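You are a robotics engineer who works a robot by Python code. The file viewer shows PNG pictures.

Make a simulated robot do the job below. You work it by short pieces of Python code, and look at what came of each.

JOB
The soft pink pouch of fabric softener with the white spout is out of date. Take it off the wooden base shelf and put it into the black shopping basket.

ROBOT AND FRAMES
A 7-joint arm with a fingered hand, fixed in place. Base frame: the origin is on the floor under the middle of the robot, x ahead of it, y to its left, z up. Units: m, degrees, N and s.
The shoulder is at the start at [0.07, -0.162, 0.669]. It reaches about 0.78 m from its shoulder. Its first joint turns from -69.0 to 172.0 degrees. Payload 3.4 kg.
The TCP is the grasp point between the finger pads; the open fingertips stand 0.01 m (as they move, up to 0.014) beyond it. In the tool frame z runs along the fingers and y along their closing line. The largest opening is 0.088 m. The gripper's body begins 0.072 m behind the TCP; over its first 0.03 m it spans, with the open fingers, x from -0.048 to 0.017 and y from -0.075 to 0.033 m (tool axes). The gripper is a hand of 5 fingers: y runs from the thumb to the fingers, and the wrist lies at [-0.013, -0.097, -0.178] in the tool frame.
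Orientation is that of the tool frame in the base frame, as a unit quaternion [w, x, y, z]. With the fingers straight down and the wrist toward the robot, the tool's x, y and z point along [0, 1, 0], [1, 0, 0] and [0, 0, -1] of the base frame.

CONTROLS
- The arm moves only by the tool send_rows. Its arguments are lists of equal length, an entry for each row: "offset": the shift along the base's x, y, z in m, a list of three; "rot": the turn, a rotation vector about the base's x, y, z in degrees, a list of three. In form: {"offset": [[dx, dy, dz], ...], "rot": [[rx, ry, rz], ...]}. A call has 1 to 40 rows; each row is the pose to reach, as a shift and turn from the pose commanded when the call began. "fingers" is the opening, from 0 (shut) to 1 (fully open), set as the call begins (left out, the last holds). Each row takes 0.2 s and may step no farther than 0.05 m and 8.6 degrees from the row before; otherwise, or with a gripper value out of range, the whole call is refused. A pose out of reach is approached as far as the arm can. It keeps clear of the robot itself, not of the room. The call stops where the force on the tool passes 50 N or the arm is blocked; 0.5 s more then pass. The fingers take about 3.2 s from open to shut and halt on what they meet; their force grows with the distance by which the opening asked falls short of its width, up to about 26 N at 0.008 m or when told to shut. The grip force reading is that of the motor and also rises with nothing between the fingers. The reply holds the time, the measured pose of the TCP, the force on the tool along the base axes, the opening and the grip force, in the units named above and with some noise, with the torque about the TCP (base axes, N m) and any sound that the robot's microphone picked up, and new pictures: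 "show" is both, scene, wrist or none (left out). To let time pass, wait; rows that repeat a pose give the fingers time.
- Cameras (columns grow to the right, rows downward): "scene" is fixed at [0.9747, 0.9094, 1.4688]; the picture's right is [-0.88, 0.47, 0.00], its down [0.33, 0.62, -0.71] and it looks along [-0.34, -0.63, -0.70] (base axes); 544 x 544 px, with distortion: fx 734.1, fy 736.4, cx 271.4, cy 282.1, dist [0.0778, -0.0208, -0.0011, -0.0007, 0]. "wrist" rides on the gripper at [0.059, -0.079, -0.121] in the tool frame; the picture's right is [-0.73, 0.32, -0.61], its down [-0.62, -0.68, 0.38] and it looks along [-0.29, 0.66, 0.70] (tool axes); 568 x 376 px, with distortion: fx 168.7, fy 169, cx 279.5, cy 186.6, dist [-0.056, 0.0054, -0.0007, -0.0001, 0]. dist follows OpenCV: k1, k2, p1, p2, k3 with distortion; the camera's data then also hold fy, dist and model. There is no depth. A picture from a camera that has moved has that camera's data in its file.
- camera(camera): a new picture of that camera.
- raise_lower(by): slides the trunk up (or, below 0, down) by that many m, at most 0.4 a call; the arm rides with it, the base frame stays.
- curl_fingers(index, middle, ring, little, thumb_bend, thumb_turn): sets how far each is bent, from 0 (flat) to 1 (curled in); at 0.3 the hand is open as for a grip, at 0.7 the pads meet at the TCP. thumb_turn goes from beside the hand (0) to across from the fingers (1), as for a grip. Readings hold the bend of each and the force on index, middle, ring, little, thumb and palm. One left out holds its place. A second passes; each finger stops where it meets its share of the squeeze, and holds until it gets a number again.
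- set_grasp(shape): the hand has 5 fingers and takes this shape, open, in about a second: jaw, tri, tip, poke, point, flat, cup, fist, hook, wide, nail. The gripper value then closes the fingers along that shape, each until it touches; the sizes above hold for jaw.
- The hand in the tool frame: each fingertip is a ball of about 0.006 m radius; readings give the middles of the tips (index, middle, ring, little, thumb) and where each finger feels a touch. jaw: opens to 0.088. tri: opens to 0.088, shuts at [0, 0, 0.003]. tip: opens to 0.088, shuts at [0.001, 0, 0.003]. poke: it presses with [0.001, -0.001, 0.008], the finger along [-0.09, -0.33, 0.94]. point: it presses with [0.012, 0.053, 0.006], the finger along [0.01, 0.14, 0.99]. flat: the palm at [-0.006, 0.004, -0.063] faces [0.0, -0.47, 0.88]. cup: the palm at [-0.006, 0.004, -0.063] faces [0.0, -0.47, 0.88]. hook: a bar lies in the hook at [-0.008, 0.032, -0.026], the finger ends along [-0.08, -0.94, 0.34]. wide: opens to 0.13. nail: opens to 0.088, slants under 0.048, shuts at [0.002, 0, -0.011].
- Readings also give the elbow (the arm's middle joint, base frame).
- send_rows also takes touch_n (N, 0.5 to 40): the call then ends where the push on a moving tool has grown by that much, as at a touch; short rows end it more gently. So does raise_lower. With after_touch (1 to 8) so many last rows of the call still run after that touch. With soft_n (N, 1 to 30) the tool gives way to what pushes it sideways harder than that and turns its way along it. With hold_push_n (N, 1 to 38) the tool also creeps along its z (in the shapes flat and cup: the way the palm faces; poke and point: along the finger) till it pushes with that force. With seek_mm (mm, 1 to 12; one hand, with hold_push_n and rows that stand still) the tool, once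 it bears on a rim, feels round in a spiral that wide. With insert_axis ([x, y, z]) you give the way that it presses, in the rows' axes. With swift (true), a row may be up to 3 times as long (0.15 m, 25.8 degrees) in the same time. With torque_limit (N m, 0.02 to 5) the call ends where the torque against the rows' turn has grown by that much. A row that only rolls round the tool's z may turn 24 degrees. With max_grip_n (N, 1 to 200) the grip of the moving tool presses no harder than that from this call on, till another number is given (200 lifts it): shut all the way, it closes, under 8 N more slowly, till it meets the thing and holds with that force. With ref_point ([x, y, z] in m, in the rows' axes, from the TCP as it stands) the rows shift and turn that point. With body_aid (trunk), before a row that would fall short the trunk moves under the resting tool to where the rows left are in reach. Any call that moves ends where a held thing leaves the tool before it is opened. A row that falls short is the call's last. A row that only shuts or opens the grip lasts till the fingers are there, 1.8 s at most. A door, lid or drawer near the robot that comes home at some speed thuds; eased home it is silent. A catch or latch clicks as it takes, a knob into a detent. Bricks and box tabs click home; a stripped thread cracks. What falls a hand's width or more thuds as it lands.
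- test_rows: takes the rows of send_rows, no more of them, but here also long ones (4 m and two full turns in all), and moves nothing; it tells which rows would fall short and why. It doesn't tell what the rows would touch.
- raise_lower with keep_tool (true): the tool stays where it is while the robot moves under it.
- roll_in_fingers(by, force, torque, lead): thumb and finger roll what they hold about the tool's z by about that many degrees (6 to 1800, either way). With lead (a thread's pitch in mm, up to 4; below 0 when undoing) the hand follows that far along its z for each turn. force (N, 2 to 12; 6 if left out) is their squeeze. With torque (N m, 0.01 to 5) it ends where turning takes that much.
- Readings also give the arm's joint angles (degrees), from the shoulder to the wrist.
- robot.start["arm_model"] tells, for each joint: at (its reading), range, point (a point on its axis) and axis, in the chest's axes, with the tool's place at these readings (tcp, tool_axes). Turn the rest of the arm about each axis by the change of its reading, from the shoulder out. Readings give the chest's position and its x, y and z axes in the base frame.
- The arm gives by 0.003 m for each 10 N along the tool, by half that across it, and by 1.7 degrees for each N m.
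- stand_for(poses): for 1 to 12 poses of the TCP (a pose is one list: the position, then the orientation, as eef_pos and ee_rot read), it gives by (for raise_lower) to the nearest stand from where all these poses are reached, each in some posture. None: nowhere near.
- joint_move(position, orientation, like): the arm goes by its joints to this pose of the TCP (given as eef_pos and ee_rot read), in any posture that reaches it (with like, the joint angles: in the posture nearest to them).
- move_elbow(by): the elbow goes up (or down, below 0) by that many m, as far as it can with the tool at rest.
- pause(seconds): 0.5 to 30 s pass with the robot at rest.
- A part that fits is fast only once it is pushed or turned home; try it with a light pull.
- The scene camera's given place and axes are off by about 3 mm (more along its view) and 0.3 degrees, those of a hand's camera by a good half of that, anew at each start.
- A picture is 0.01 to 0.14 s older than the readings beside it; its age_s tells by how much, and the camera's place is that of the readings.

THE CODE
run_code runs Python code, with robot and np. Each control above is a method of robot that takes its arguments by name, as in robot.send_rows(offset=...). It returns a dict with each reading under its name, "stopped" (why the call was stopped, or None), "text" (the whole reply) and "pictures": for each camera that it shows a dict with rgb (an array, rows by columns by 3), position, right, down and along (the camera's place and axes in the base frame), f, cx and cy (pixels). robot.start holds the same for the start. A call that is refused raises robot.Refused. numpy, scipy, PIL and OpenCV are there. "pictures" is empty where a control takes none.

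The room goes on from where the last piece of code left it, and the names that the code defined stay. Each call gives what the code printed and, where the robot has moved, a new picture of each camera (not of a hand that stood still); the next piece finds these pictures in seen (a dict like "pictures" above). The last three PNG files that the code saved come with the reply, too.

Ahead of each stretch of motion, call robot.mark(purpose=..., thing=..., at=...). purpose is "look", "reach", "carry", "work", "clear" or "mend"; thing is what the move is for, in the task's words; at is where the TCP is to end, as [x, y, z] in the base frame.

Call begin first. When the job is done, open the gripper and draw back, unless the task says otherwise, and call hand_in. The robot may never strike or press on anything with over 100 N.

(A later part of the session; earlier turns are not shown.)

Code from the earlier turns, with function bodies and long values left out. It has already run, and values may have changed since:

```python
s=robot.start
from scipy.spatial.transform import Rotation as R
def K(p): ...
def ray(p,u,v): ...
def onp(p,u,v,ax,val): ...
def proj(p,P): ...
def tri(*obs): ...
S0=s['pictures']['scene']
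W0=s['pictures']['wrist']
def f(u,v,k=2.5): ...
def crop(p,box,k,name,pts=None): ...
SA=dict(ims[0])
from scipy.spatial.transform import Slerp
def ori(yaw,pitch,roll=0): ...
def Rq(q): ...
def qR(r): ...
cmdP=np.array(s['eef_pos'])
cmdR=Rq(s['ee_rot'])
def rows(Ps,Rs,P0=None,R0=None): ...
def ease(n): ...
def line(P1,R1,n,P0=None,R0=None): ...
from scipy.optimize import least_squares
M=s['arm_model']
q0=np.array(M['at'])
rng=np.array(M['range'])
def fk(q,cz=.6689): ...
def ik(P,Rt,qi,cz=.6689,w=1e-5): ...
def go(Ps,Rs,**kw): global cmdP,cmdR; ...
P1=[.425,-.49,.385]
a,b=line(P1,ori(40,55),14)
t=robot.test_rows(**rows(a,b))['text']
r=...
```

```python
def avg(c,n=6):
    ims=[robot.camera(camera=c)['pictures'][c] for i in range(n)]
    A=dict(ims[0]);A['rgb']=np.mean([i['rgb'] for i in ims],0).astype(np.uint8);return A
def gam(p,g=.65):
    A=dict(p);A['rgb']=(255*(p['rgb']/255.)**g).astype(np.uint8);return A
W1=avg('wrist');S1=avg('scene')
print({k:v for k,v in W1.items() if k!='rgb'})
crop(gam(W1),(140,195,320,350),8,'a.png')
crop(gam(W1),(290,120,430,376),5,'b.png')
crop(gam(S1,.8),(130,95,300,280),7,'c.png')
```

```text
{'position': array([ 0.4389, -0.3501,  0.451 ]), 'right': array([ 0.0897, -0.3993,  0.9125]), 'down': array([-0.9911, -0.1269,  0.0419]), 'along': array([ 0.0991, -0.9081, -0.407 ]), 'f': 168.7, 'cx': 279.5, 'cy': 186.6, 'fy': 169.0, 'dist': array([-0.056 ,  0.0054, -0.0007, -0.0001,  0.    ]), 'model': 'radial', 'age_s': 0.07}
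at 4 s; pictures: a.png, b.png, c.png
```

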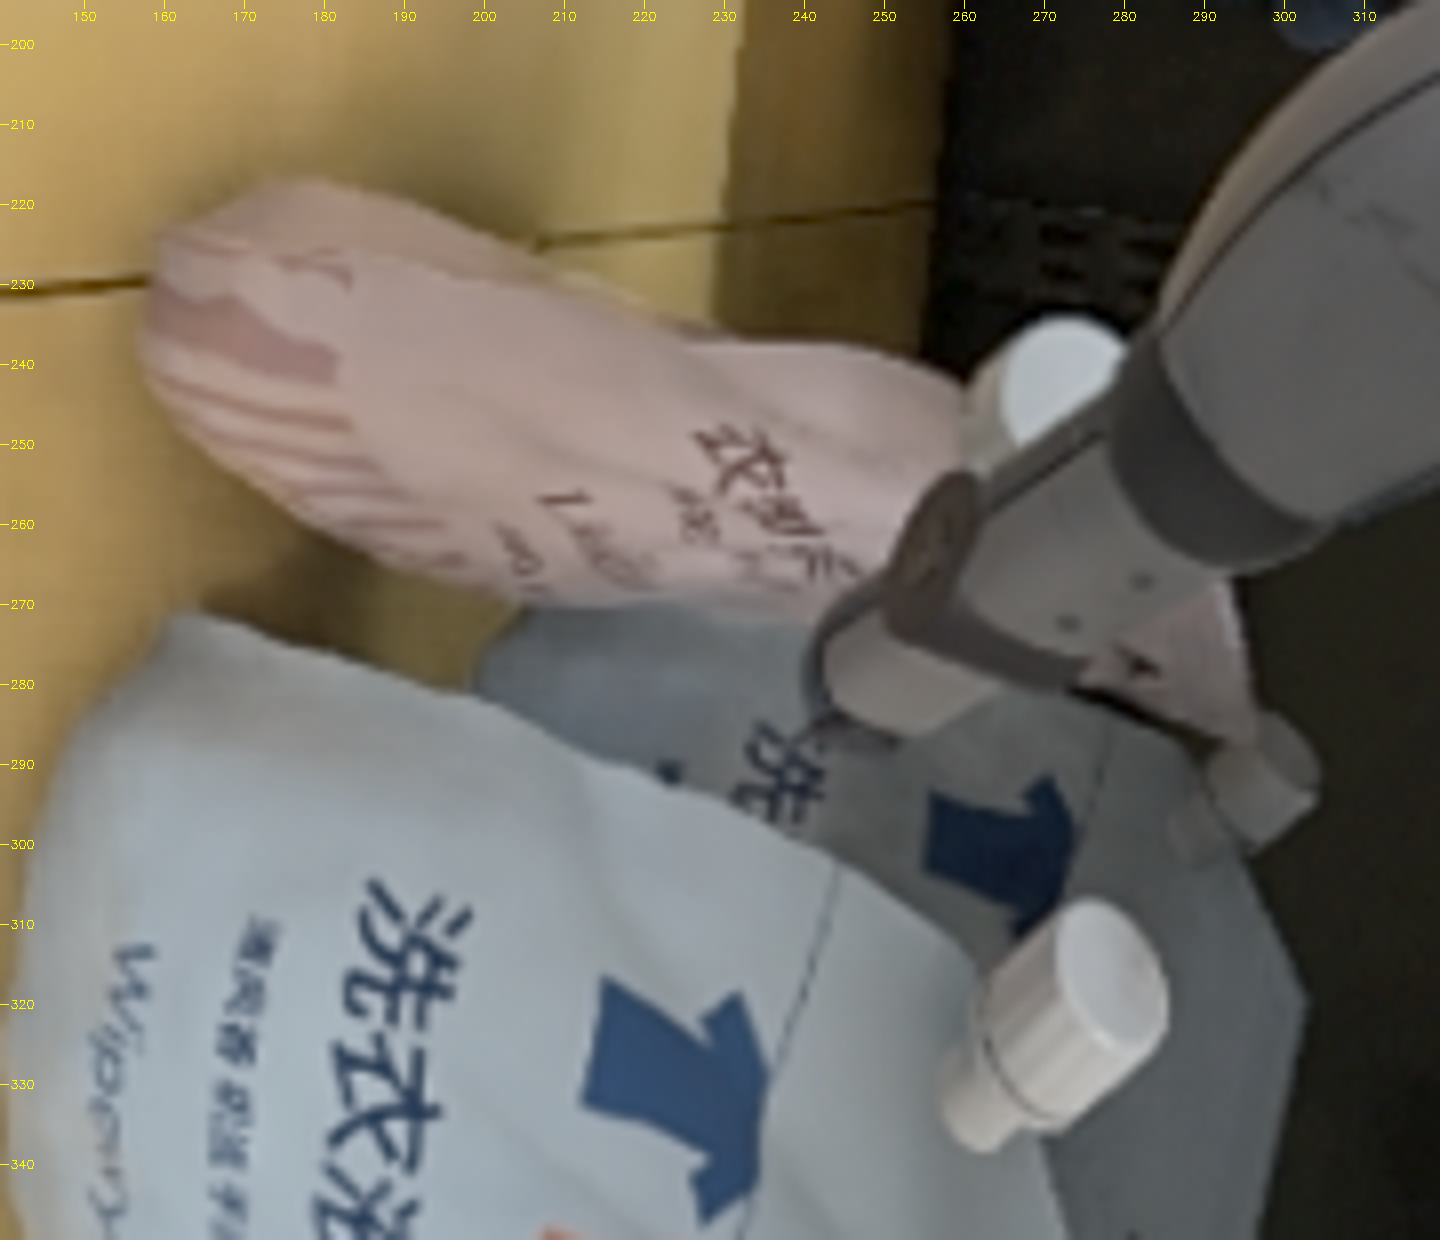

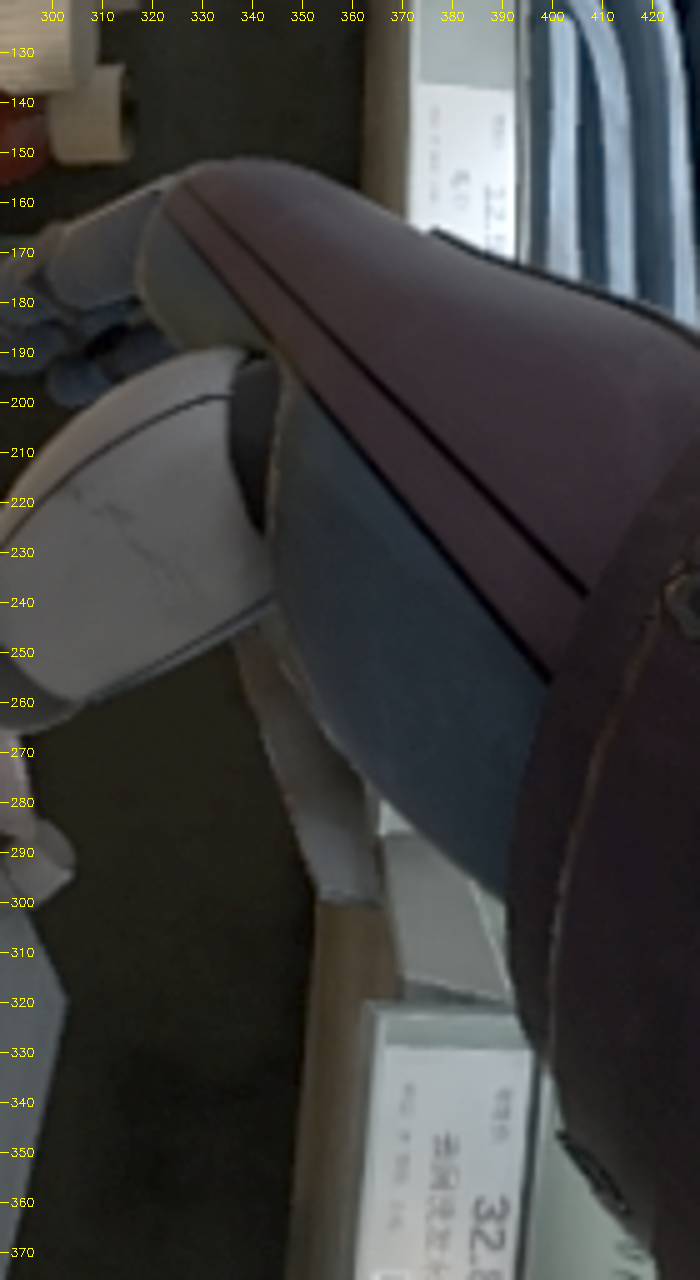

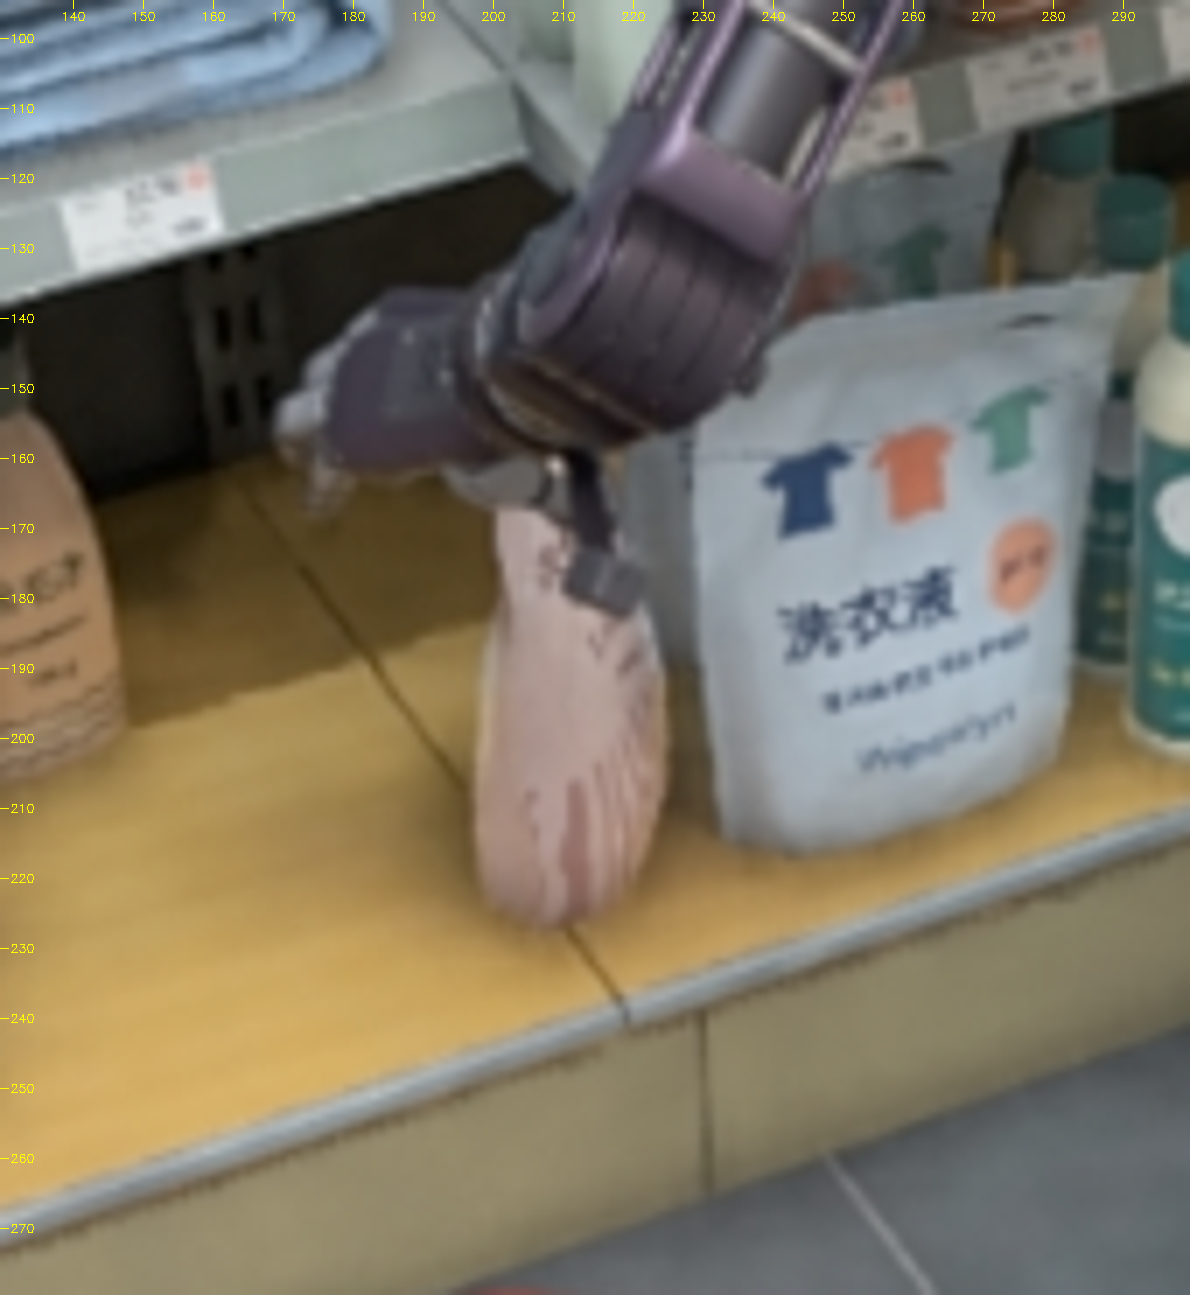

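```python
C=dict(spout=((200,160.3),(272.5,243)),bluespout=((227,145.7),(278.5,317.5)),topback=((215,126),(296,286.5)),
 hole=((212,138),(282,277.5)),char1=((208.5,176),(231.5,252)),L=((214.8,186),(210,257)),redtop=((212,206.5),(181.5,240.5)),
 seamfoot=((210.7,227),(158,229.5)),seamedge=((218,237.5),(130,232)),tagR_bl=((217.6,129.2),(365.5,329)),tagR_tl=((216.3,117.7),(396,329.5)),
 tagL_tl=((138.3,123.5),(392.5,137.5)),tagL_bl=((140.3,134.5),(373.5,136.5)),shirt=((244.5,164.5),(224,329.5)),shirt2=((230.5,138),(265.5,301)),
 seamback=((161,161),(256,220)),cornerL=((204.3,116.5),(366,287)))
for n,(a,b) in C.items(): print(n,*tri((SA,*a),(W1,*b)))
print('red logo',tri((W0,355.5,304.5),(W1,227,88.5)),tri((SA,110.5,223.3),(W1,227,88.5)))
for a in [(158,229.5),(160,223),(157,238),(168,252),(185,263),(200,268),(176,217),(130,232),(163,271),(198,280)]: print(a,onp(W1,*a,2,.125))
crop(gam(W1),(170,20,330,200),6,'a.png')
```

```text
spout [ 0.3805 -0.5861  0.3413] [0.0019, 0.0019]
bluespout [ 0.3136 -0.5444  0.3836] [0.0085, 0.0085]
topback [ 0.2841 -0.6866  0.357 ] [0.0058, 0.0058]
hole [ 0.299  -0.6765  0.3296] [0.0063, 0.0063]
char1 [ 0.2147 -0.9465 -0.0071] [0.0039, 0.0039]
L [ 0.403  -0.4389  0.3648] [0.0041, 0.0041]
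redtop [ 0.3803 -0.5163  0.2358] [0.0061, 0.0061]
seamfoot [ 0.3818 -0.531   0.154 ] [0.0067, 0.0067]
seamedge [ 0.3793 -0.4927  0.1452] [0.0058, 0.0058]
tagR_bl [ 0.3521 -0.5096  0.4678] [0.0073, 0.0073]
tagR_tl [ 0.3488 -0.524   0.4916] [0.0059, 0.0059]
tagL_tl [ 0.5324 -0.5862  0.4949] [0.0008, 0.0008]
tagL_bl [ 0.533  -0.5775  0.4712] [0.0009, 0.0009]
shirt [ 0.279  -0.5283  0.3212] [0.0067, 0.0067]
shirt2 [ 0.2343 -0.6937  0.2946] [0.0087, 0.0087]
seamback [ 0.3556 -0.9979  0.067 ] [0.0045, 0.0045]
cornerL [ 0.3581 -0.5761  0.4703] [0.0063, 0.0063]
red logo (array([ 0.6425, -0.5676,  0.2314]), [0.0027, 0.0027]) (array([ 0.6456, -0.5749,  0.2308]), [0.0071, 0.0071])
(158, 229.5) [ 0.3697 -0.5453  0.125 ]
(160, 223) [ 0.3816 -0.5474  0.125 ]
(157, 238) [ 0.354  -0.5455  0.125 ]
(168, 252) [ 0.3233 -0.5706  0.125 ]
(185, 263) [ 0.291  -0.6128  0.125 ]
(200, 268) [ 0.2676 -0.6564  0.125 ]
(176, 217) [ 0.3919 -0.5783  0.125 ]
(130, 232) [ 0.3695 -0.4999  0.125 ]
(163, 271) [ 0.288  -0.5648  0.125 ]
(198, 280) [ 0.24   -0.6541  0.125 ]
at 4 s; pictures: a.png
```

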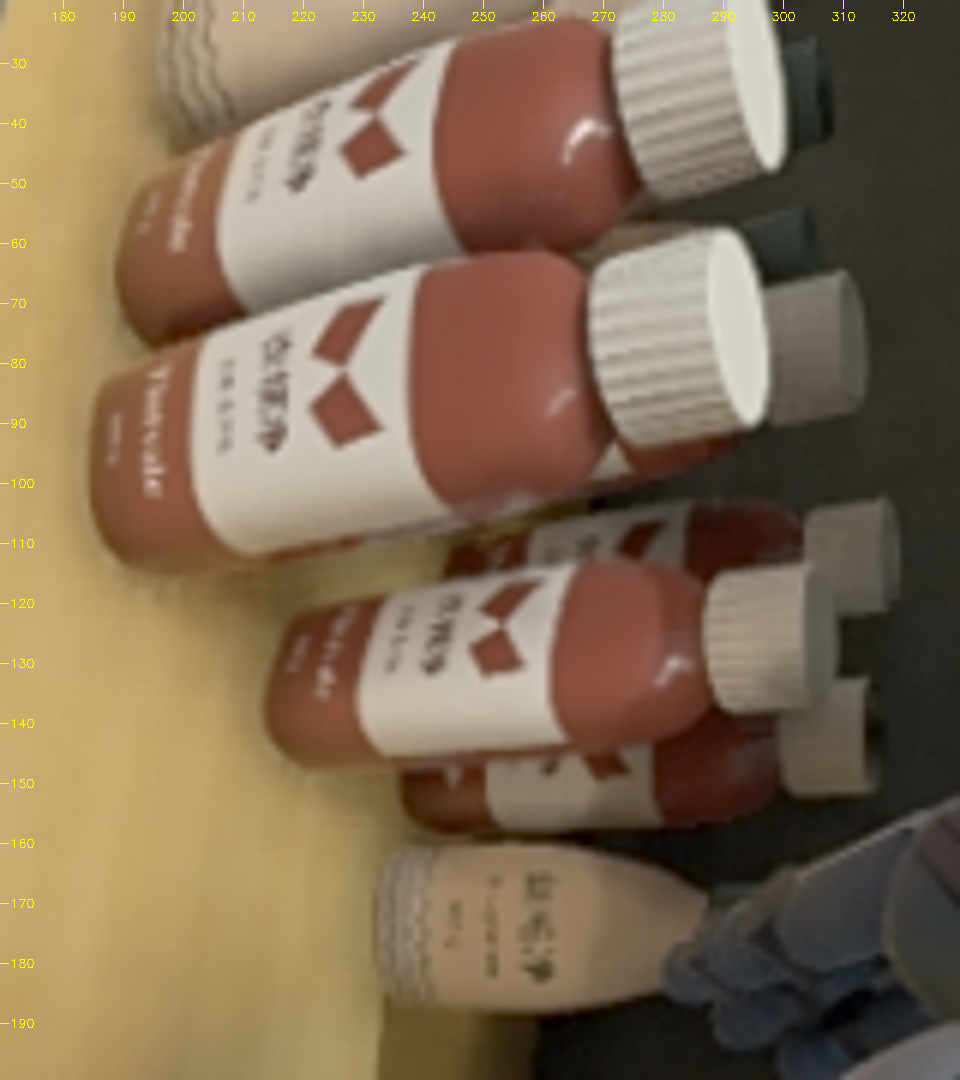

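```python
cams={'S':SA,'W0':W0,'W1':W1}
O={n:{'S':a,'W1':b} for n,(a,b) in C.items() if n not in('char1','L','seamback')}
O['logo']={'S':(110.5,223.3),'W0':(355.5,304.5),'W1':(226.5,81)}
O['logo2']={'S':(78.7,234.5),'W0':(356,279),'W1':(231,38)}
O['g']={'S':(116,252),'W0':(331,302),'W1':(188.3,92.5)}
O['tan']={'S':(137,190.7),'W0':(363.3,361),'W1':(245.5,174)}
O['cap']={'S':(99,182.5),'W1':(292.3,74)}
O['p1']={'S':(168.3,350.3),'W0':(254.3,231)}
O['p3']={'S':(270.2,370.5),'W0':(153.3,262.3)}
O['p4']={'S':(280.5,337.8),'W0':(163.3,316.5)}
O['tile']={'S':f(188,932),'W0':(283.5,233)}
O['tile2']={'S':(248,259.5),'W1':(91,268.5)}
def adj(p,x):
    A=dict(p);B=np.stack([p['right'],p['down'],p['along']],1)
    B2=B@R.from_rotvec(np.radians(x[:3])).as_matrix()
    A['right'],A['down'],A['along']=B2.T;A['position']=p['position']+B@x[3:6]*1e-3;return A
def BA():
    names=list(O)
    X0=np.array([tri(*[(cams[c],*uv) for c,uv in O[n].items()])[0] for n in names])
    def res(x):
        cs={c:adj(p,x[:6] if c[0]=='S' else x[6:12]) for c,p in cams.items()}
        X=x[12:].reshape(-1,3);r=[x[:3]/.3,x[3:6]/3.5,x[6:9]/.18,x[9:12]/2]
        for n,P in zip(names,X):
            for c,uv in O[n].items(): r.append((proj(cs[c],P)[0]-uv)/.7)
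            if n.startswith('tile'): r.append([P[2]/.001])
        D=dict(zip(names,X))
        r.append([(D['seamfoot'][2]-D['seamedge'][2])/.002,(D['seamfoot'][0]-D['seamedge'][0])/.002,(D['tagR_bl'][1]-D['tagR_tl'][1]-.006)/.004,(D['tagL_bl'][1]-D['cornerL'][1])/.003])
        return np.concatenate(r)
    o=least_squares(res,np.r_[np.zeros(12),X0.ravel()],loss='soft_l1',x_scale='jac')
    sd=np.sqrt(np.diag(np.linalg.inv(o.jac.T@o.jac)))[12:].reshape(-1,3)
    print(o.x[:12],o.cost)
    for n,P,e in zip(names,o.x[12:].reshape(-1,3),sd): print(n,P,e)
    return o.x
xb=BA()
```

```text
[-0.2409  0.3054 -0.1299  1.1163  0.3321  1.792   0.076  -0.0244 -0.0428
  1.0474 -0.4365  2.2712] 9.136577764885173
spout [ 0.3956 -0.5263  0.3708] [0.0031 0.0083 0.0047]
bluespout [ 0.3129 -0.5363  0.382 ] [0.0041 0.0054 0.0031]
topback [ 0.2922 -0.6603  0.3635] [0.004  0.0067 0.0035]
hole [ 0.3096 -0.6421  0.3418] [0.0043 0.008  0.0044]
redtop [ 0.3641 -0.5452  0.1971] [0.0037 0.0076 0.0087]
seamfoot [ 0.3693 -0.5506  0.1205] [0.0027 0.0045 0.0056]
seamedge [ 0.3693 -0.5044  0.1201] [0.0026 0.0038 0.0055]
tagR_bl [ 0.3524 -0.4995  0.4656] [0.0027 0.0034 0.002 ]
tagR_tl [ 0.3509 -0.5123  0.4882] [0.0025 0.0031 0.002 ]
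tagL_tl [ 0.5272 -0.5711  0.4911] [0.0023 0.003  0.0021]
tagL_bl [ 0.5262 -0.5614  0.4697] [0.0026 0.0037 0.0022]
shirt [ 0.2592 -0.549   0.2985] [0.0052 0.0056 0.0048]
shirt2 [ 0.2354 -0.682   0.295 ] [0.0057 0.0088 0.0054]
cornerL [ 0.3597 -0.5603  0.4689] [0.0024 0.0034 0.002 ]
logo [ 0.6423 -0.5523  0.2424] [0.0027 0.0033 0.003 ]
logo2 [ 0.7266 -0.5476  0.242 ] [0.0029 0.0032 0.003 ]
g [ 0.6427 -0.5526  0.1425] [0.0027 0.0035 0.0036]
tan [ 0.5108 -0.73    0.1762] [0.0027 0.0072 0.0055]
cap [ 0.6454 -0.5762  0.3553] [0.0026 0.0031 0.0026]
p1 [ 0.6689 -0.1185  0.2118] [0.0025 0.0031 0.0039]
p3 [0.4969 0.037  0.2107] [0.0024 0.0023 0.0039]
p4 [ 0.4317 -0.0347  0.2095] [0.0026 0.0026 0.0048]
tile [ 0.8496 -0.3362 -0.0001] [0.0031 0.0041 0.001 ]
tile2 [ 0.2788 -0.5     0.    ] [0.0027 0.0026 0.001 ]
at 4 s; pictures: none, as the robot has not moved
```

```python
Sa=adj(SA,xb[:6]);S1a=adj(S1,xb[:6]);W1a=adj(W1,xb[6:12]);W0a=adj(W0,xb[6:12])
for a in [(353,299),(345,275),(336,248),(365,300),(369,315),(362,320)]: print('bracket',onp(W1a,*a,0,.36))
for a in [(158,229.5),(160,223),(157,238),(168,252),(185,263),(200,268),(176,217),(163,271),(198,280)]: print(a,onp(W1a,*a,2,.125))
def onplane(p,u,v,P0,n):
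    o,d=ray(p,u,v);return o+d*((P0-o)@n)/(d@n)
yw=np.radians(38);w=np.array([np.sin(yw),np.cos(yw),0]);n2=np.array([np.cos(yw),-np.sin(yw),0]);Pc=np.array([.335,-.606,0])
for nm,p,L in (('W',W1a,[(160,224),(183,226),(205,230),(225,237),(245,237.5),(259,243),(272.5,243),(293,267),(296,286.5),(272,280),(242,272.5),(220,270),(231.5,252),(210,257)]),('S',Sa,[(206,225),(205,208),(201,180),(200.5,168),(200,160.3),(203.5,150),(207,140),(215,126),(215.5,148),(216,160),(208.5,176),(214.8,186)])):
    for a in L:
        P=onplane(p,*a,Pc,n2);print(nm,a,P,round((P-Pc)@w,3))
q1=np.array(r['joint angles'])
for cz in (.6689,.72):
  for yaw,pitch in ((38,15),(38,25),(30,15),(30,25),(22,15)):
    Rg=ori(yaw,pitch)
    a,b=line([.41,-.51,.29],Rg,4)
    c,d=line([.35,-.587,.275],Rg,3,a[-1],Rg)
    q=q1
    for i,(p,r_) in enumerate(zip(a+c,b+d)):
        q,e=ik(p,r_,q,cz)
        if i in(1,3,6): print(cz,yaw,pitch,q.round(0),round(e,4),fk(q,cz)[2][[3,5]].round(3).tolist())
```

```text
bracket [ 0.36   -0.5251  0.456 ]
bracket [ 0.36   -0.5813  0.4467]
bracket [ 0.36   -0.7234  0.4232]
bracket [ 0.36   -0.529   0.4662]
bracket [ 0.36   -0.5056  0.4678]
bracket [ 0.36   -0.4961  0.4624]
(158, 229.5) [ 0.3707 -0.5477  0.125 ]
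(160, 223) [ 0.3826 -0.5498  0.125 ]
(157, 238) [ 0.355  -0.5479  0.125 ]
(168, 252) [ 0.3244 -0.573   0.125 ]
(185, 263) [ 0.2921 -0.6153  0.125 ]
(200, 268) [ 0.2688 -0.6588  0.125 ]
(176, 217) [ 0.393  -0.5806  0.125 ]
(163, 271) [ 0.2891 -0.5673  0.125 ]
(198, 280) [ 0.2412 -0.6566  0.125 ]
W (160, 224) [ 0.3819 -0.546   0.1317] 0.076
W (183, 226) [ 0.3909 -0.5345  0.2107] 0.091
W (205, 230) [ 0.3929 -0.5319  0.2614] 0.094
W (225, 237) [ 0.3876 -0.5387  0.2929] 0.085
W (245, 237.5) [ 0.3948 -0.5295  0.3317] 0.097
W (259, 243) [ 0.3902 -0.5353  0.3487] 0.09
W (272.5, 243) [ 0.3949 -0.5293  0.3694] 0.097
W (293, 267) [ 0.3558 -0.5794  0.3801] 0.034
W (296, 286.5) [ 0.2931 -0.6596  0.3639] -0.068
W (272, 280) [ 0.2909 -0.6624  0.3141] -0.072
W (242, 272.5) [ 0.2824 -0.6733  0.2361] -0.085
W (220, 270) [ 0.2521 -0.7121  0.1407] -0.135
W (231.5, 252) [ 0.3542 -0.5814  0.2734] 0.031
W (210, 257) [ 0.3115 -0.6361  0.1751] -0.038
S (206, 225) [ 0.3873 -0.5391  0.145 ] 0.085
S (205, 208) [ 0.3855 -0.5414  0.2026] 0.082
S (201, 180) [ 0.3962 -0.5277  0.309 ] 0.099
S (200.5, 168) [ 0.3937 -0.5309  0.3438] 0.095
S (200, 160.3) [ 0.3931 -0.5317  0.3668] 0.094
S (203.5, 150) [ 0.3686 -0.563   0.3708] 0.055
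S (207, 140) [ 0.3436 -0.595   0.3741] 0.014
S (215, 126) [ 0.2872 -0.6671  0.3579] -0.078
S (215.5, 148) [ 0.2926 -0.6603  0.2933] -0.069
S (216, 160) [ 0.2941 -0.6584  0.2551] -0.066
S (208.5, 176) [ 0.3497 -0.5872  0.2665] 0.024
S (214.8, 186) [ 0.313  -0.6341  0.1881] -0.036
0.6689 38 15 [  94.   50. -147.   86. -134.   81. -100.] 0.0056 [[0.279, -0.389, 0.659], [0.431, -0.336, 0.451]]
0.6689 38 15 [  74.   36. -147.   59. -129.   81. -109.] 0.0207 [[0.311, -0.331, 0.574], [0.449, -0.332, 0.351]]
0.6689 38 15 [  70.   47. -147.   65. -141.   80. -102.] 0.0 [[0.269, -0.378, 0.572], [0.377, -0.395, 0.333]]
0.6689 38 25 [  95.   54. -146.   89. -136.   80.  -98.] 0.0 [[0.267, -0.401, 0.663], [0.423, -0.339, 0.461]]
0.6689 38 25 [  80.   42. -147.   72. -133.   81. -101.] 0.0048 [[0.302, -0.356, 0.604], [0.432, -0.331, 0.378]]
0.6689 38 25 [  76.   53. -147.   73. -143.   75.  -98.] 0.0 [[0.256, -0.399, 0.598], [0.37, -0.405, 0.362]]
0.6689 30 15 [  94.   52. -147.   89. -139.   81.  -99.] 0.0055 [[0.272, -0.396, 0.659], [0.418, -0.335, 0.45]]
0.6689 30 15 [  76.   40. -147.   69. -140.   81. -106.] 0.0226 [[0.302, -0.349, 0.585], [0.423, -0.331, 0.353]]
0.6689 30 15 [  71.   51. -147.   72. -152.   81.  -99.] 0.0008 [[0.257, -0.392, 0.579], [0.351, -0.393, 0.333]]
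0.6689 30 25 [  96.   55. -147.   92. -140.   80.  -98.] 0.0 [[0.26, -0.406, 0.665], [0.411, -0.339, 0.46]]
0.6689 30 25 [  81.   45. -147.   79. -143.   81.  -99.] 0.0053 [[0.29, -0.371, 0.61], [0.407, -0.331, 0.378]]
0.6689 30 25 [  76.   57. -147.   79. -154.   75.  -96.] 0.0 [[0.241, -0.412, 0.603], [0.344, -0.404, 0.362]]
0.6689 22 15 [  94.   54. -147.   92. -144.   81.  -99.] 0.0052 [[0.264, -0.403, 0.659], [0.405, -0.334, 0.449]]
0.6689 22 15 [  77.   44. -147.   76. -150.   81. -104.] 0.0239 [[0.289, -0.367, 0.593], [0.396, -0.334, 0.356]]
0.6689 22 15 [  71.   54. -147.   77. -162.   81.  -98.] 0.0023 [[0.242, -0.404, 0.583], [0.324, -0.396, 0.334]]
0.72 38 15 [  83.   46. -144.   77. -134.   78.  -96.] 0.0 [[0.292, -0.372, 0.67], [0.429, -0.331, 0.449]]
0.72 38 15 [  63.   30. -145.   47. -129.   80. -108.] 0.0 [[0.304, -0.302, 0.574], [0.437, -0.318, 0.348]]
0.72 38 15 [  58.   38. -147.   46. -134.   72. -102.] 0.0 [[0.27, -0.342, 0.567], [0.377, -0.395, 0.333]]
0.72 38 25 [  85.   49. -144.   80. -136.   76.  -94.] 0.0 [[0.282, -0.384, 0.678], [0.423, -0.339, 0.461]]
0.72 38 25 [  69.   36. -144.   59. -132.   77. -100.] 0.0 [[0.302, -0.331, 0.606], [0.43, -0.328, 0.377]]
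0.72 38 25 [  65.   45. -147.   58. -138.   68.  -95.] 0.0 [[0.267, -0.369, 0.601], [0.37, -0.405, 0.362]]
0.72 30 15 [  84.   47. -146.   81. -139.   78.  -94.] 0.0 [[0.288, -0.376, 0.673], [0.416, -0.33, 0.448]]
0.72 30 15 [  65.   33. -147.   57. -138.   81. -102.] 0.0002 [[0.301, -0.318, 0.587], [0.411, -0.316, 0.348]]
0.72 30 15 [  59.   42. -147.   56. -146.   74.  -97.] 0.0 [[0.263, -0.358, 0.578], [0.35, -0.393, 0.333]]
0.72 30 25 [  86.   50. -145.   84. -140.   75.  -93.] 0.0 [[0.278, -0.388, 0.682], [0.411, -0.339, 0.46]]
0.72 30 25 [  71.   39. -147.   67. -141.   77.  -96.] 0.0 [[0.298, -0.344, 0.616], [0.404, -0.327, 0.377]]
0.72 30 25 [  65.   48. -147.   65. -150.   69.  -91.] 0.0 [[0.256, -0.382, 0.608], [0.344, -0.404, 0.362]]
0.72 22 15 [  84.   48. -147.   84. -144.   78.  -93.] 0.0 [[0.284, -0.381, 0.675], [0.403, -0.33, 0.447]]
0.72 22 15 [  66.   37. -147.   64. -149.   81.  -99.] 0.0042 [[0.294, -0.334, 0.594], [0.386, -0.32, 0.349]]
0.72 22 15 [  60.   46. -147.   62. -157.   75.  -93.] 0.0 [[0.253, -0.372, 0.585], [0.323, -0.394, 0.333]]
at 4 s; pictures: none, as the robot has not moved
```

```python
def PP(s_,h,t=0): return Pc+w*s_+n2*t+np.array([0,0,h])
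Rg=ori(38,27)
a,b=line(PP(.11,.335),Rg,6)
c,d=line(PP(.052,.325),Rg,4,a[-1],Rg)
t=robot.test_rows(**rows(a+c,b+d))['text'];print(t)
if t.startswith('every'):
    robot.mark(purpose='reach',thing='soft pink pouch of fabric softener',at=PP(.11,.335).tolist())
    r=go(a,b,fingers=.8)
    W2=avg('wrist');W2a=adj(W2,xb[6:12])
    out=[PP(.09,h) for h in np.arange(.14,.35,.02)]+[PP(.097,.37),PP(.052,.325),PP(-.07,.364)]
    crop(gam(W2a),(90,150,380,376),5,'a.png',out)
    S2=avg('scene',4);crop(gam(S2,.8),(130,95,300,280),6,'b.png')
```

```text
would fall short: row 4, 5, 6, 7, 8, 9, 10 (row 4: joint 3, 6 at its end (1 is at the shoulder); short by 0.012 m and 7.0 degrees; another posture of the arm reaches the last pose; with body_aid the robot looks for a place from which the rows are in reach)
fingertips at the last pose, as now bent (base frame): [[0.406, -0.595, 0.319], [0.403, -0.601, 0.331], [0.4, -0.604, 0.345], [0.404, -0.596, 0.364], [0.327, -0.535, 0.324]]
at 4 s; pictures: scene, wrist
```

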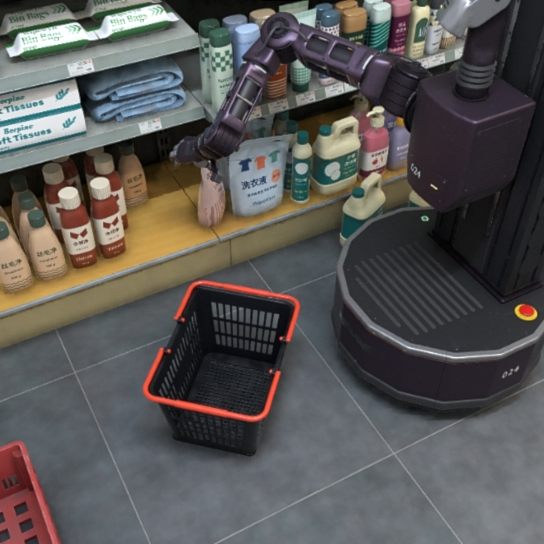

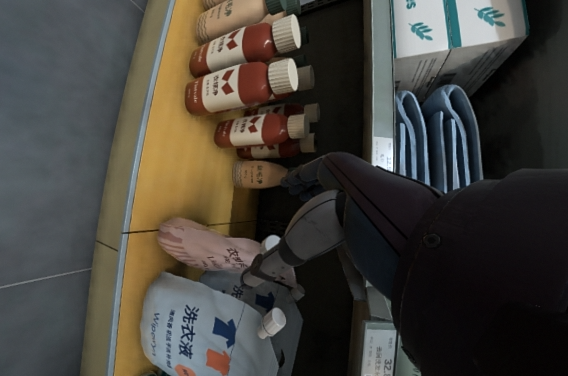

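```python
from scipy.optimize import minimize
def margin(P,Rt,qi,cz):
    q,e=ik(P,Rt,qi,cz)
    def eq(x):
        p,r_,_=fk(x[:7]*50,cz);return np.r_[5*(p-P),(r_*Rt.inv()).as_rotvec()]
    o=minimize(lambda x:-x[7]+.002*np.sum((x[:7]-qi/50)**2),np.r_[q/50,0],method='SLSQP',bounds=[(None,None)]*7+[(None,15/50)],constraints=[dict(type='eq',fun=eq),dict(type='ineq',fun=lambda x:np.r_[x[:7]-rng[:,0]/50-x[7],rng[:,1]/50-x[:7]-x[7]])])
    return o.x[:7]*50,o.x[7]*50,np.linalg.norm(eq(o.x))
G=PP(.05,.333)
way=[(PP(.11,.34),38,33),(G,38,33),(G+[.04,.06,.015],30,33),(G+[.07,.13,.02],10,33),(G+[.08,.2,.06],-15,33),([.46,-.3,.5],-25,33),([.51,-.05,.5],-30,33),([.51,-.05,.22],-30,33),([.51,-.05,.5],-48,33),([.51,-.05,.22],-48,33)]
for cz in (.6689,.72,.76):
    q=q1
    for P,y_,p_ in way:
        q,m,e=margin(np.array(P),ori(y_,p_),q,cz);print(cz,np.round(P,3),y_,q.round(0),round(m,1),round(e,4))
```

```text
0.6689 [ 0.403 -0.519  0.34 ] 38 [  94.   53. -149.   88. -138.   83. -100.] -1.6 0.0
0.6689 [ 0.366 -0.567  0.333] 38 [  92.   63. -146.   89. -146.   80. -103.] 1.2 0.0
0.6689 [ 0.406 -0.507  0.348] 30 [  97.   56. -150.   96. -145.   84. -100.] -2.6 0.0
0.6689 [ 0.436 -0.437  0.353] 10 [  98.   53. -151.  109. -159.   85. -100.] -4.4 0.0
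0.6689 [ 0.446 -0.367  0.393] -15 [ 109.   54. -159.  126. -176.   83. -107.] -12.2 0.0
0.6689 [ 0.46 -0.3   0.5 ] -25 [ 124.   58. -149.  139. -164.   83. -127.] -1.9 0.0
0.6689 [ 0.51 -0.05  0.5 ] -30 [ 126.   -6. -142.  117. -127.   76.  -97.] 4.6 0.0
0.6689 [ 0.51 -0.05  0.22] -30 [  72.   -6. -148.   77. -156.   82.  -97.] -1.2 0.0
0.6689 [ 0.51 -0.05  0.5 ] -48 [ 123.    7. -141.  127. -150.   75. -105.] 5.8 0.0
0.6689 [ 0.51 -0.05  0.22] -48 [  75.   -3. -156.   86. -173.   77.  -94.] -8.7 0.0
0.72 [ 0.403 -0.519  0.34 ] 38 [  83.   49. -145.   79. -138.   79.  -97.] 2.5 0.0
0.72 [ 0.366 -0.567  0.333] 38 [  79.   58. -141.   79. -146.   75.  -98.] 5.8 0.0
0.72 [ 0.406 -0.507  0.348] 30 [  85.   51. -146.   87. -146.   80.  -96.] 1.1 0.0
0.72 [ 0.436 -0.437  0.353] 10 [  88.   48. -149.  100. -160.   83.  -95.] -1.9 0.0
0.72 [ 0.446 -0.367  0.393] -15 [  99.   47. -161.  118. -178.   84.  -96.] -14.1 0.0
0.72 [ 0.46 -0.3   0.5 ] -25 [ 117.   51. -155.  135. -172.   84. -115.] -8.0 0.0
0.72 [ 0.51 -0.05  0.5 ] -30 [ 117.   -8. -145.  114. -132.   79.  -93.] 1.6 0.0
0.72 [ 0.51 -0.05  0.22] -30 [  60.   -6. -146.   61. -163.   77. -101.] 1.4 0.0
0.72 [ 0.51 -0.05  0.5 ] -48 [ 114.    5. -145.  123. -156.   79. -101.] 2.2 0.0
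0.72 [ 0.51 -0.05  0.22] -48 [  66.   -5. -158.   72. -175.   72.  -92.] -10.7 0.0
0.76 [ 0.403 -0.519  0.34 ] 38 [  74.   45. -141.   70. -138.   75.  -96.] 6.1 0.0
0.76 [ 0.366 -0.567  0.333] 38 [  70.   53. -137.   70. -145.   71.  -96.] 9.8 0.0
0.76 [ 0.406 -0.507  0.348] 30 [  77.   48. -143.   79. -147.   77.  -94.] 4.4 0.0
0.76 [ 0.436 -0.437  0.353] 10 [  80.   45. -146.   92. -161.   80.  -92.] 0.5 0.0
0.76 [ 0.446 -0.367  0.393] -15 [  92.   42. -161.  112. -178.   83.  -90.] -14.4 0.0
0.76 [ 0.46 -0.3   0.5 ] -25 [ 110.   45. -159.  131. -176.   85. -106.] -11.9 0.0
0.76 [ 0.51 -0.05  0.5 ] -30 [ 109.   -9. -148.  110. -136.   82.  -91.] -0.5 0.0
0.76 [ 0.51 -0.05  0.22] -30 [  51.  -10. -147.   43. -164.   69. -102.] -0.1 0.0
0.76 [ 0.51 -0.05  0.5 ] -48 [ 107.    3. -147.  120. -160.   81.  -99.] 0.1 0.0
0.76 [ 0.51 -0.05  0.22] -48 [  57.   -6. -159.   57. -176.   66.  -92.] -12.1 0.0
at 4 s; pictures: none, as the robot has not moved
```

```python
cor=np.array([onp(W0a,*f(*a),2,.005) for a in [(385,590),(540,555),(585,745),(430,825)]]);print(cor,cor.mean(0))
print([onp(Sa,*a,2,.217).round(3) for a in [(245,291),(201,407),(153,368),(293,322)]])
Bc=np.array([.5495,-.077,0]);BL=np.array([.673,.74,0]);BS=np.array([.74,-.673,0])
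def rimdist(P):
    l,s_=abs((P-Bc)@BL),abs((P-Bc)@BS);q=np.array([l-.178+.03,s_-.125+.03])
    d=np.linalg.norm(np.maximum(q,0))+min(q.max(),0)-.03
    return np.hypot(max(abs(d)-.008,0),max(P[2]-.217,0))-.006
parts=[([.063,-.088,-.131],.024),([.04,-.08,-.135],.012),([-.013,-.058,-.126],.038),([-.013,-.097,-.178],.042),([.005,-.03,-.085],.016),([.008,-.035,-.05],.014)]
def clr(P,Rt): return np.array([rimdist(P+Rt.apply(c))-rr for c,rr in parts])
for yaw in (10,-10,-25,-40):
  for pitch in (35,42):
    ww=np.array([np.sin(np.radians(yaw)),np.cos(np.radians(yaw)),0])
    P=Bc+ww*.042+[0,0,.22]
    o=[]
    for cz in (.62,.6689,.72):
        q,m,e=margin(P,ori(yaw,pitch),np.array([72,-6,-140,77,-150,75,-97.]),cz);o.append((round(m,1),round(e,3),round(q[3])))
    print(yaw,pitch,P.round(3),np.array(o).tolist(),clr(P,ori(yaw,pitch)).round(3))
for p0,p1 in ((48,38),(45,36),(42,34)):
    a,b=line(PP(.11,.355),ori(38,p0),5)
    c,d=line(G,ori(38,p1),5,a[-1],b[-1])
    print(p0,p1,robot.test_rows(**rows(a+c,b+d))['text'])
```

```text
[[ 0.5679  0.082   0.005 ]
 [ 0.7096 -0.0461  0.005 ]
 [ 0.5282 -0.2375  0.005 ]
 [ 0.3942 -0.1103  0.005 ]] [ 0.55  -0.078  0.005]
[array([ 0.439, -0.197,  0.217]), array([0.67 , 0.057, 0.217]), array([ 0.718, -0.084,  0.217]), array([ 0.387, -0.057,  0.217])]
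10 35 [ 0.557 -0.036  0.22 ] [[-652615168026118.4, 0.027, 11.0], [-66064220264870.9, 0.112, 11.0], [-6.951038604236094e+16, 0.344, 12.0]] [0.018 0.038 0.042 0.076 0.035 0.028]
10 42 [ 0.557 -0.036  0.22 ] [[1.7, 0.0, 34.0], [-52480746391630.2, 0.052, 12.0], [-1.1013239497948086e+16, 0.178, 11.0]] [0.028 0.05  0.053 0.089 0.043 0.032]
-10 35 [ 0.542 -0.036  0.22 ] [[0.3, 0.0, 62.0], [3.4, 0.0, 46.0], [-19032783281858.1, 0.033, 11.0]] [0.043 0.055 0.043 0.087 0.026 0.016]
-10 42 [ 0.542 -0.036  0.22 ] [[3.6, 0.0, 68.0], [6.0, 0.0, 55.0], [9.9, 0.0, 31.0]] [0.048 0.063 0.053 0.096 0.036 0.022]
-25 35 [ 0.532 -0.039  0.22 ] [[0.5, 0.0, 80.0], [2.8, 0.0, 67.0], [5.6, 0.0, 49.0]] [0.047 0.059 0.043 0.088 0.026 0.014]
-25 42 [ 0.532 -0.039  0.22 ] [[4.3, 0.0, 83.0], [6.5, 0.0, 72.0], [6.5, 0.0, 57.0]] [0.051 0.065 0.053 0.096 0.034 0.02 ]
-40 35 [ 0.523 -0.045  0.22 ] [[0.4, 0.0, 92.0], [-2.1, 0.0, 80.0], [-4.3, 0.0, 66.0]] [0.038 0.052 0.043 0.082 0.026 0.016]
-40 42 [ 0.523 -0.045  0.22 ] [[0.9, 0.0, 94.0], [-1.7, 0.0, 84.0], [-4.0, 0.0, 70.0]] [0.043 0.06  0.053 0.091 0.034 0.022]
48 38 every row is in reach
fingertips at the last pose, as now bent (base frame): [[0.406, -0.595, 0.328], [0.401, -0.603, 0.338], [0.397, -0.608, 0.351], [0.398, -0.604, 0.371], [0.326, -0.536, 0.332]]
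45 36 every row is in reach
fingertips at the last pose, as now bent (base frame): [[0.406, -0.596, 0.328], [0.401, -0.603, 0.338], [0.397, -0.608, 0.351], [0.399, -0.603, 0.371], [0.326, -0.536, 0.332]]
42 34 every row is in reach
fingertips at the last pose, as now bent (base frame): [[0.405, -0.596, 0.328], [0.401, -0.603, 0.339], [0.398, -0.607, 0.352], [0.4, -0.601, 0.372], [0.326, -0.536, 0.332]]
at 4 s; pictures: scene, wrist
```

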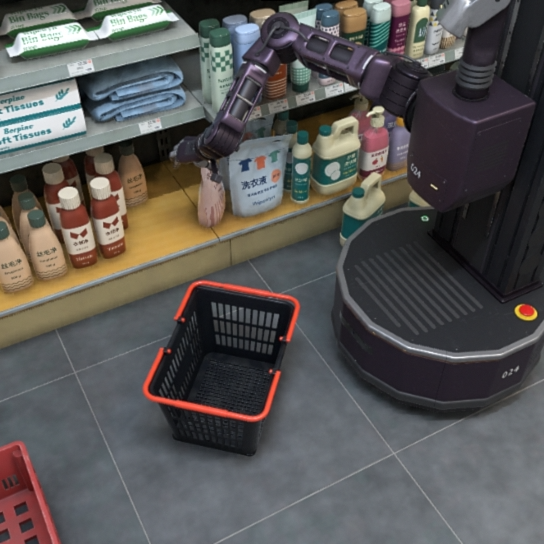

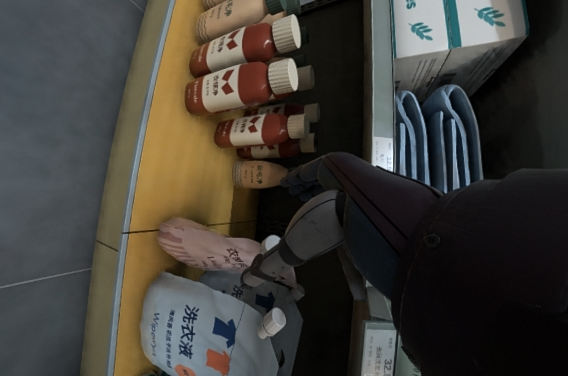

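```python
G=PP(.052,.329)
way=[(PP(.11,.352),38,43,3),(G,38,35,3),(G+[.004,.005,.014],38,36,1),(G+[.04,.05,.025],34,42,2),(G+[.075,.12,.04],28,50,3),(G+[.10,.20,.07],20,54,3),([.49,-.31,.49],10,54,3),([.54,-.045,.50],-15,50,5),([.54,-.04,.25],-15,38,4),([.54,-.037,.215],-15,35,1)]
A=[];B=[];p,ro=cmdP,cmdR
for P,y_,p_,n in way:
    a,b=line(P,ori(y_,p_),n,p,ro);A+=a;B+=b;p,ro=a[-1],b[-1]
t=robot.test_rows(**rows(A,B))['text'];print(t)
if t.startswith('every'):
    a,b=line(PP(.11,.352),ori(38,43),6)
    robot.mark(purpose='reach',thing='soft pink pouch of fabric softener',at=a[-1].tolist())
    r=go(a,b,fingers=.75)
    W2=avg('wrist');W2a=adj(W2,xb[6:12])
    out=[PP(.09,h) for h in np.arange(.14,.35,.02)]+[PP(.097,.37),G,PP(-.07,.364)]
    crop(gam(W2a),(90,150,380,376),5,'a.png',out)
    S2=avg('scene',4);crop(gam(S2,.8),(130,95,300,280),6,'b.png')
```

```text
every row is in reach
fingertips at the last pose, as now bent (base frame): [[0.587, -0.023, 0.21], [0.591, -0.031, 0.22], [0.592, -0.037, 0.234], [0.589, -0.032, 0.253], [0.492, -0.051, 0.214]]
t: 5.9
eef_pos: [0.4014, -0.5199, 0.3518]
ee_rot: [0.173, 0.825, 0.402, -0.358]
force: [-0.7, 0.0, -1.0]
wrist_torque: [0.03, -0.02, 0.04]
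width: 0.0658
grip_force: 0.1
shape: jaw
bend: [0.4, 0.4, 0.4, 0.4, 0.4, 0.99]
finger forces: [0.1, 0.0, 0.0, 0.0, 0.1, 0.0]
fingertips: [[0.0061, 0.0387, 0.0033], [-0.009, 0.0383, 0.0032], [-0.0227, 0.0389, -0.0002], [-0.0364, 0.04, -0.0116], [-0.0002, -0.0392, 0.003]]
joint angles: [101.0, 61.7, -147.1, 95.2, -140.3, 79.1, -100.1]
elbow: [0.2325, -0.4258, 0.679]
joints allow a turn about the tool's z of: [0.0, -50.0]
trunk travel left (down, up): [-0.156, 0.784]
chest position: [-0.0004, -0.0013, 0.6683]
chest axes: [[1.0, 0.0, -0.0005], [0.0, 1.0, 0.0023], [0.0005, -0.0023, 1.0]]
at 6 s; pictures: scene, wrist, a.png, b.png
```

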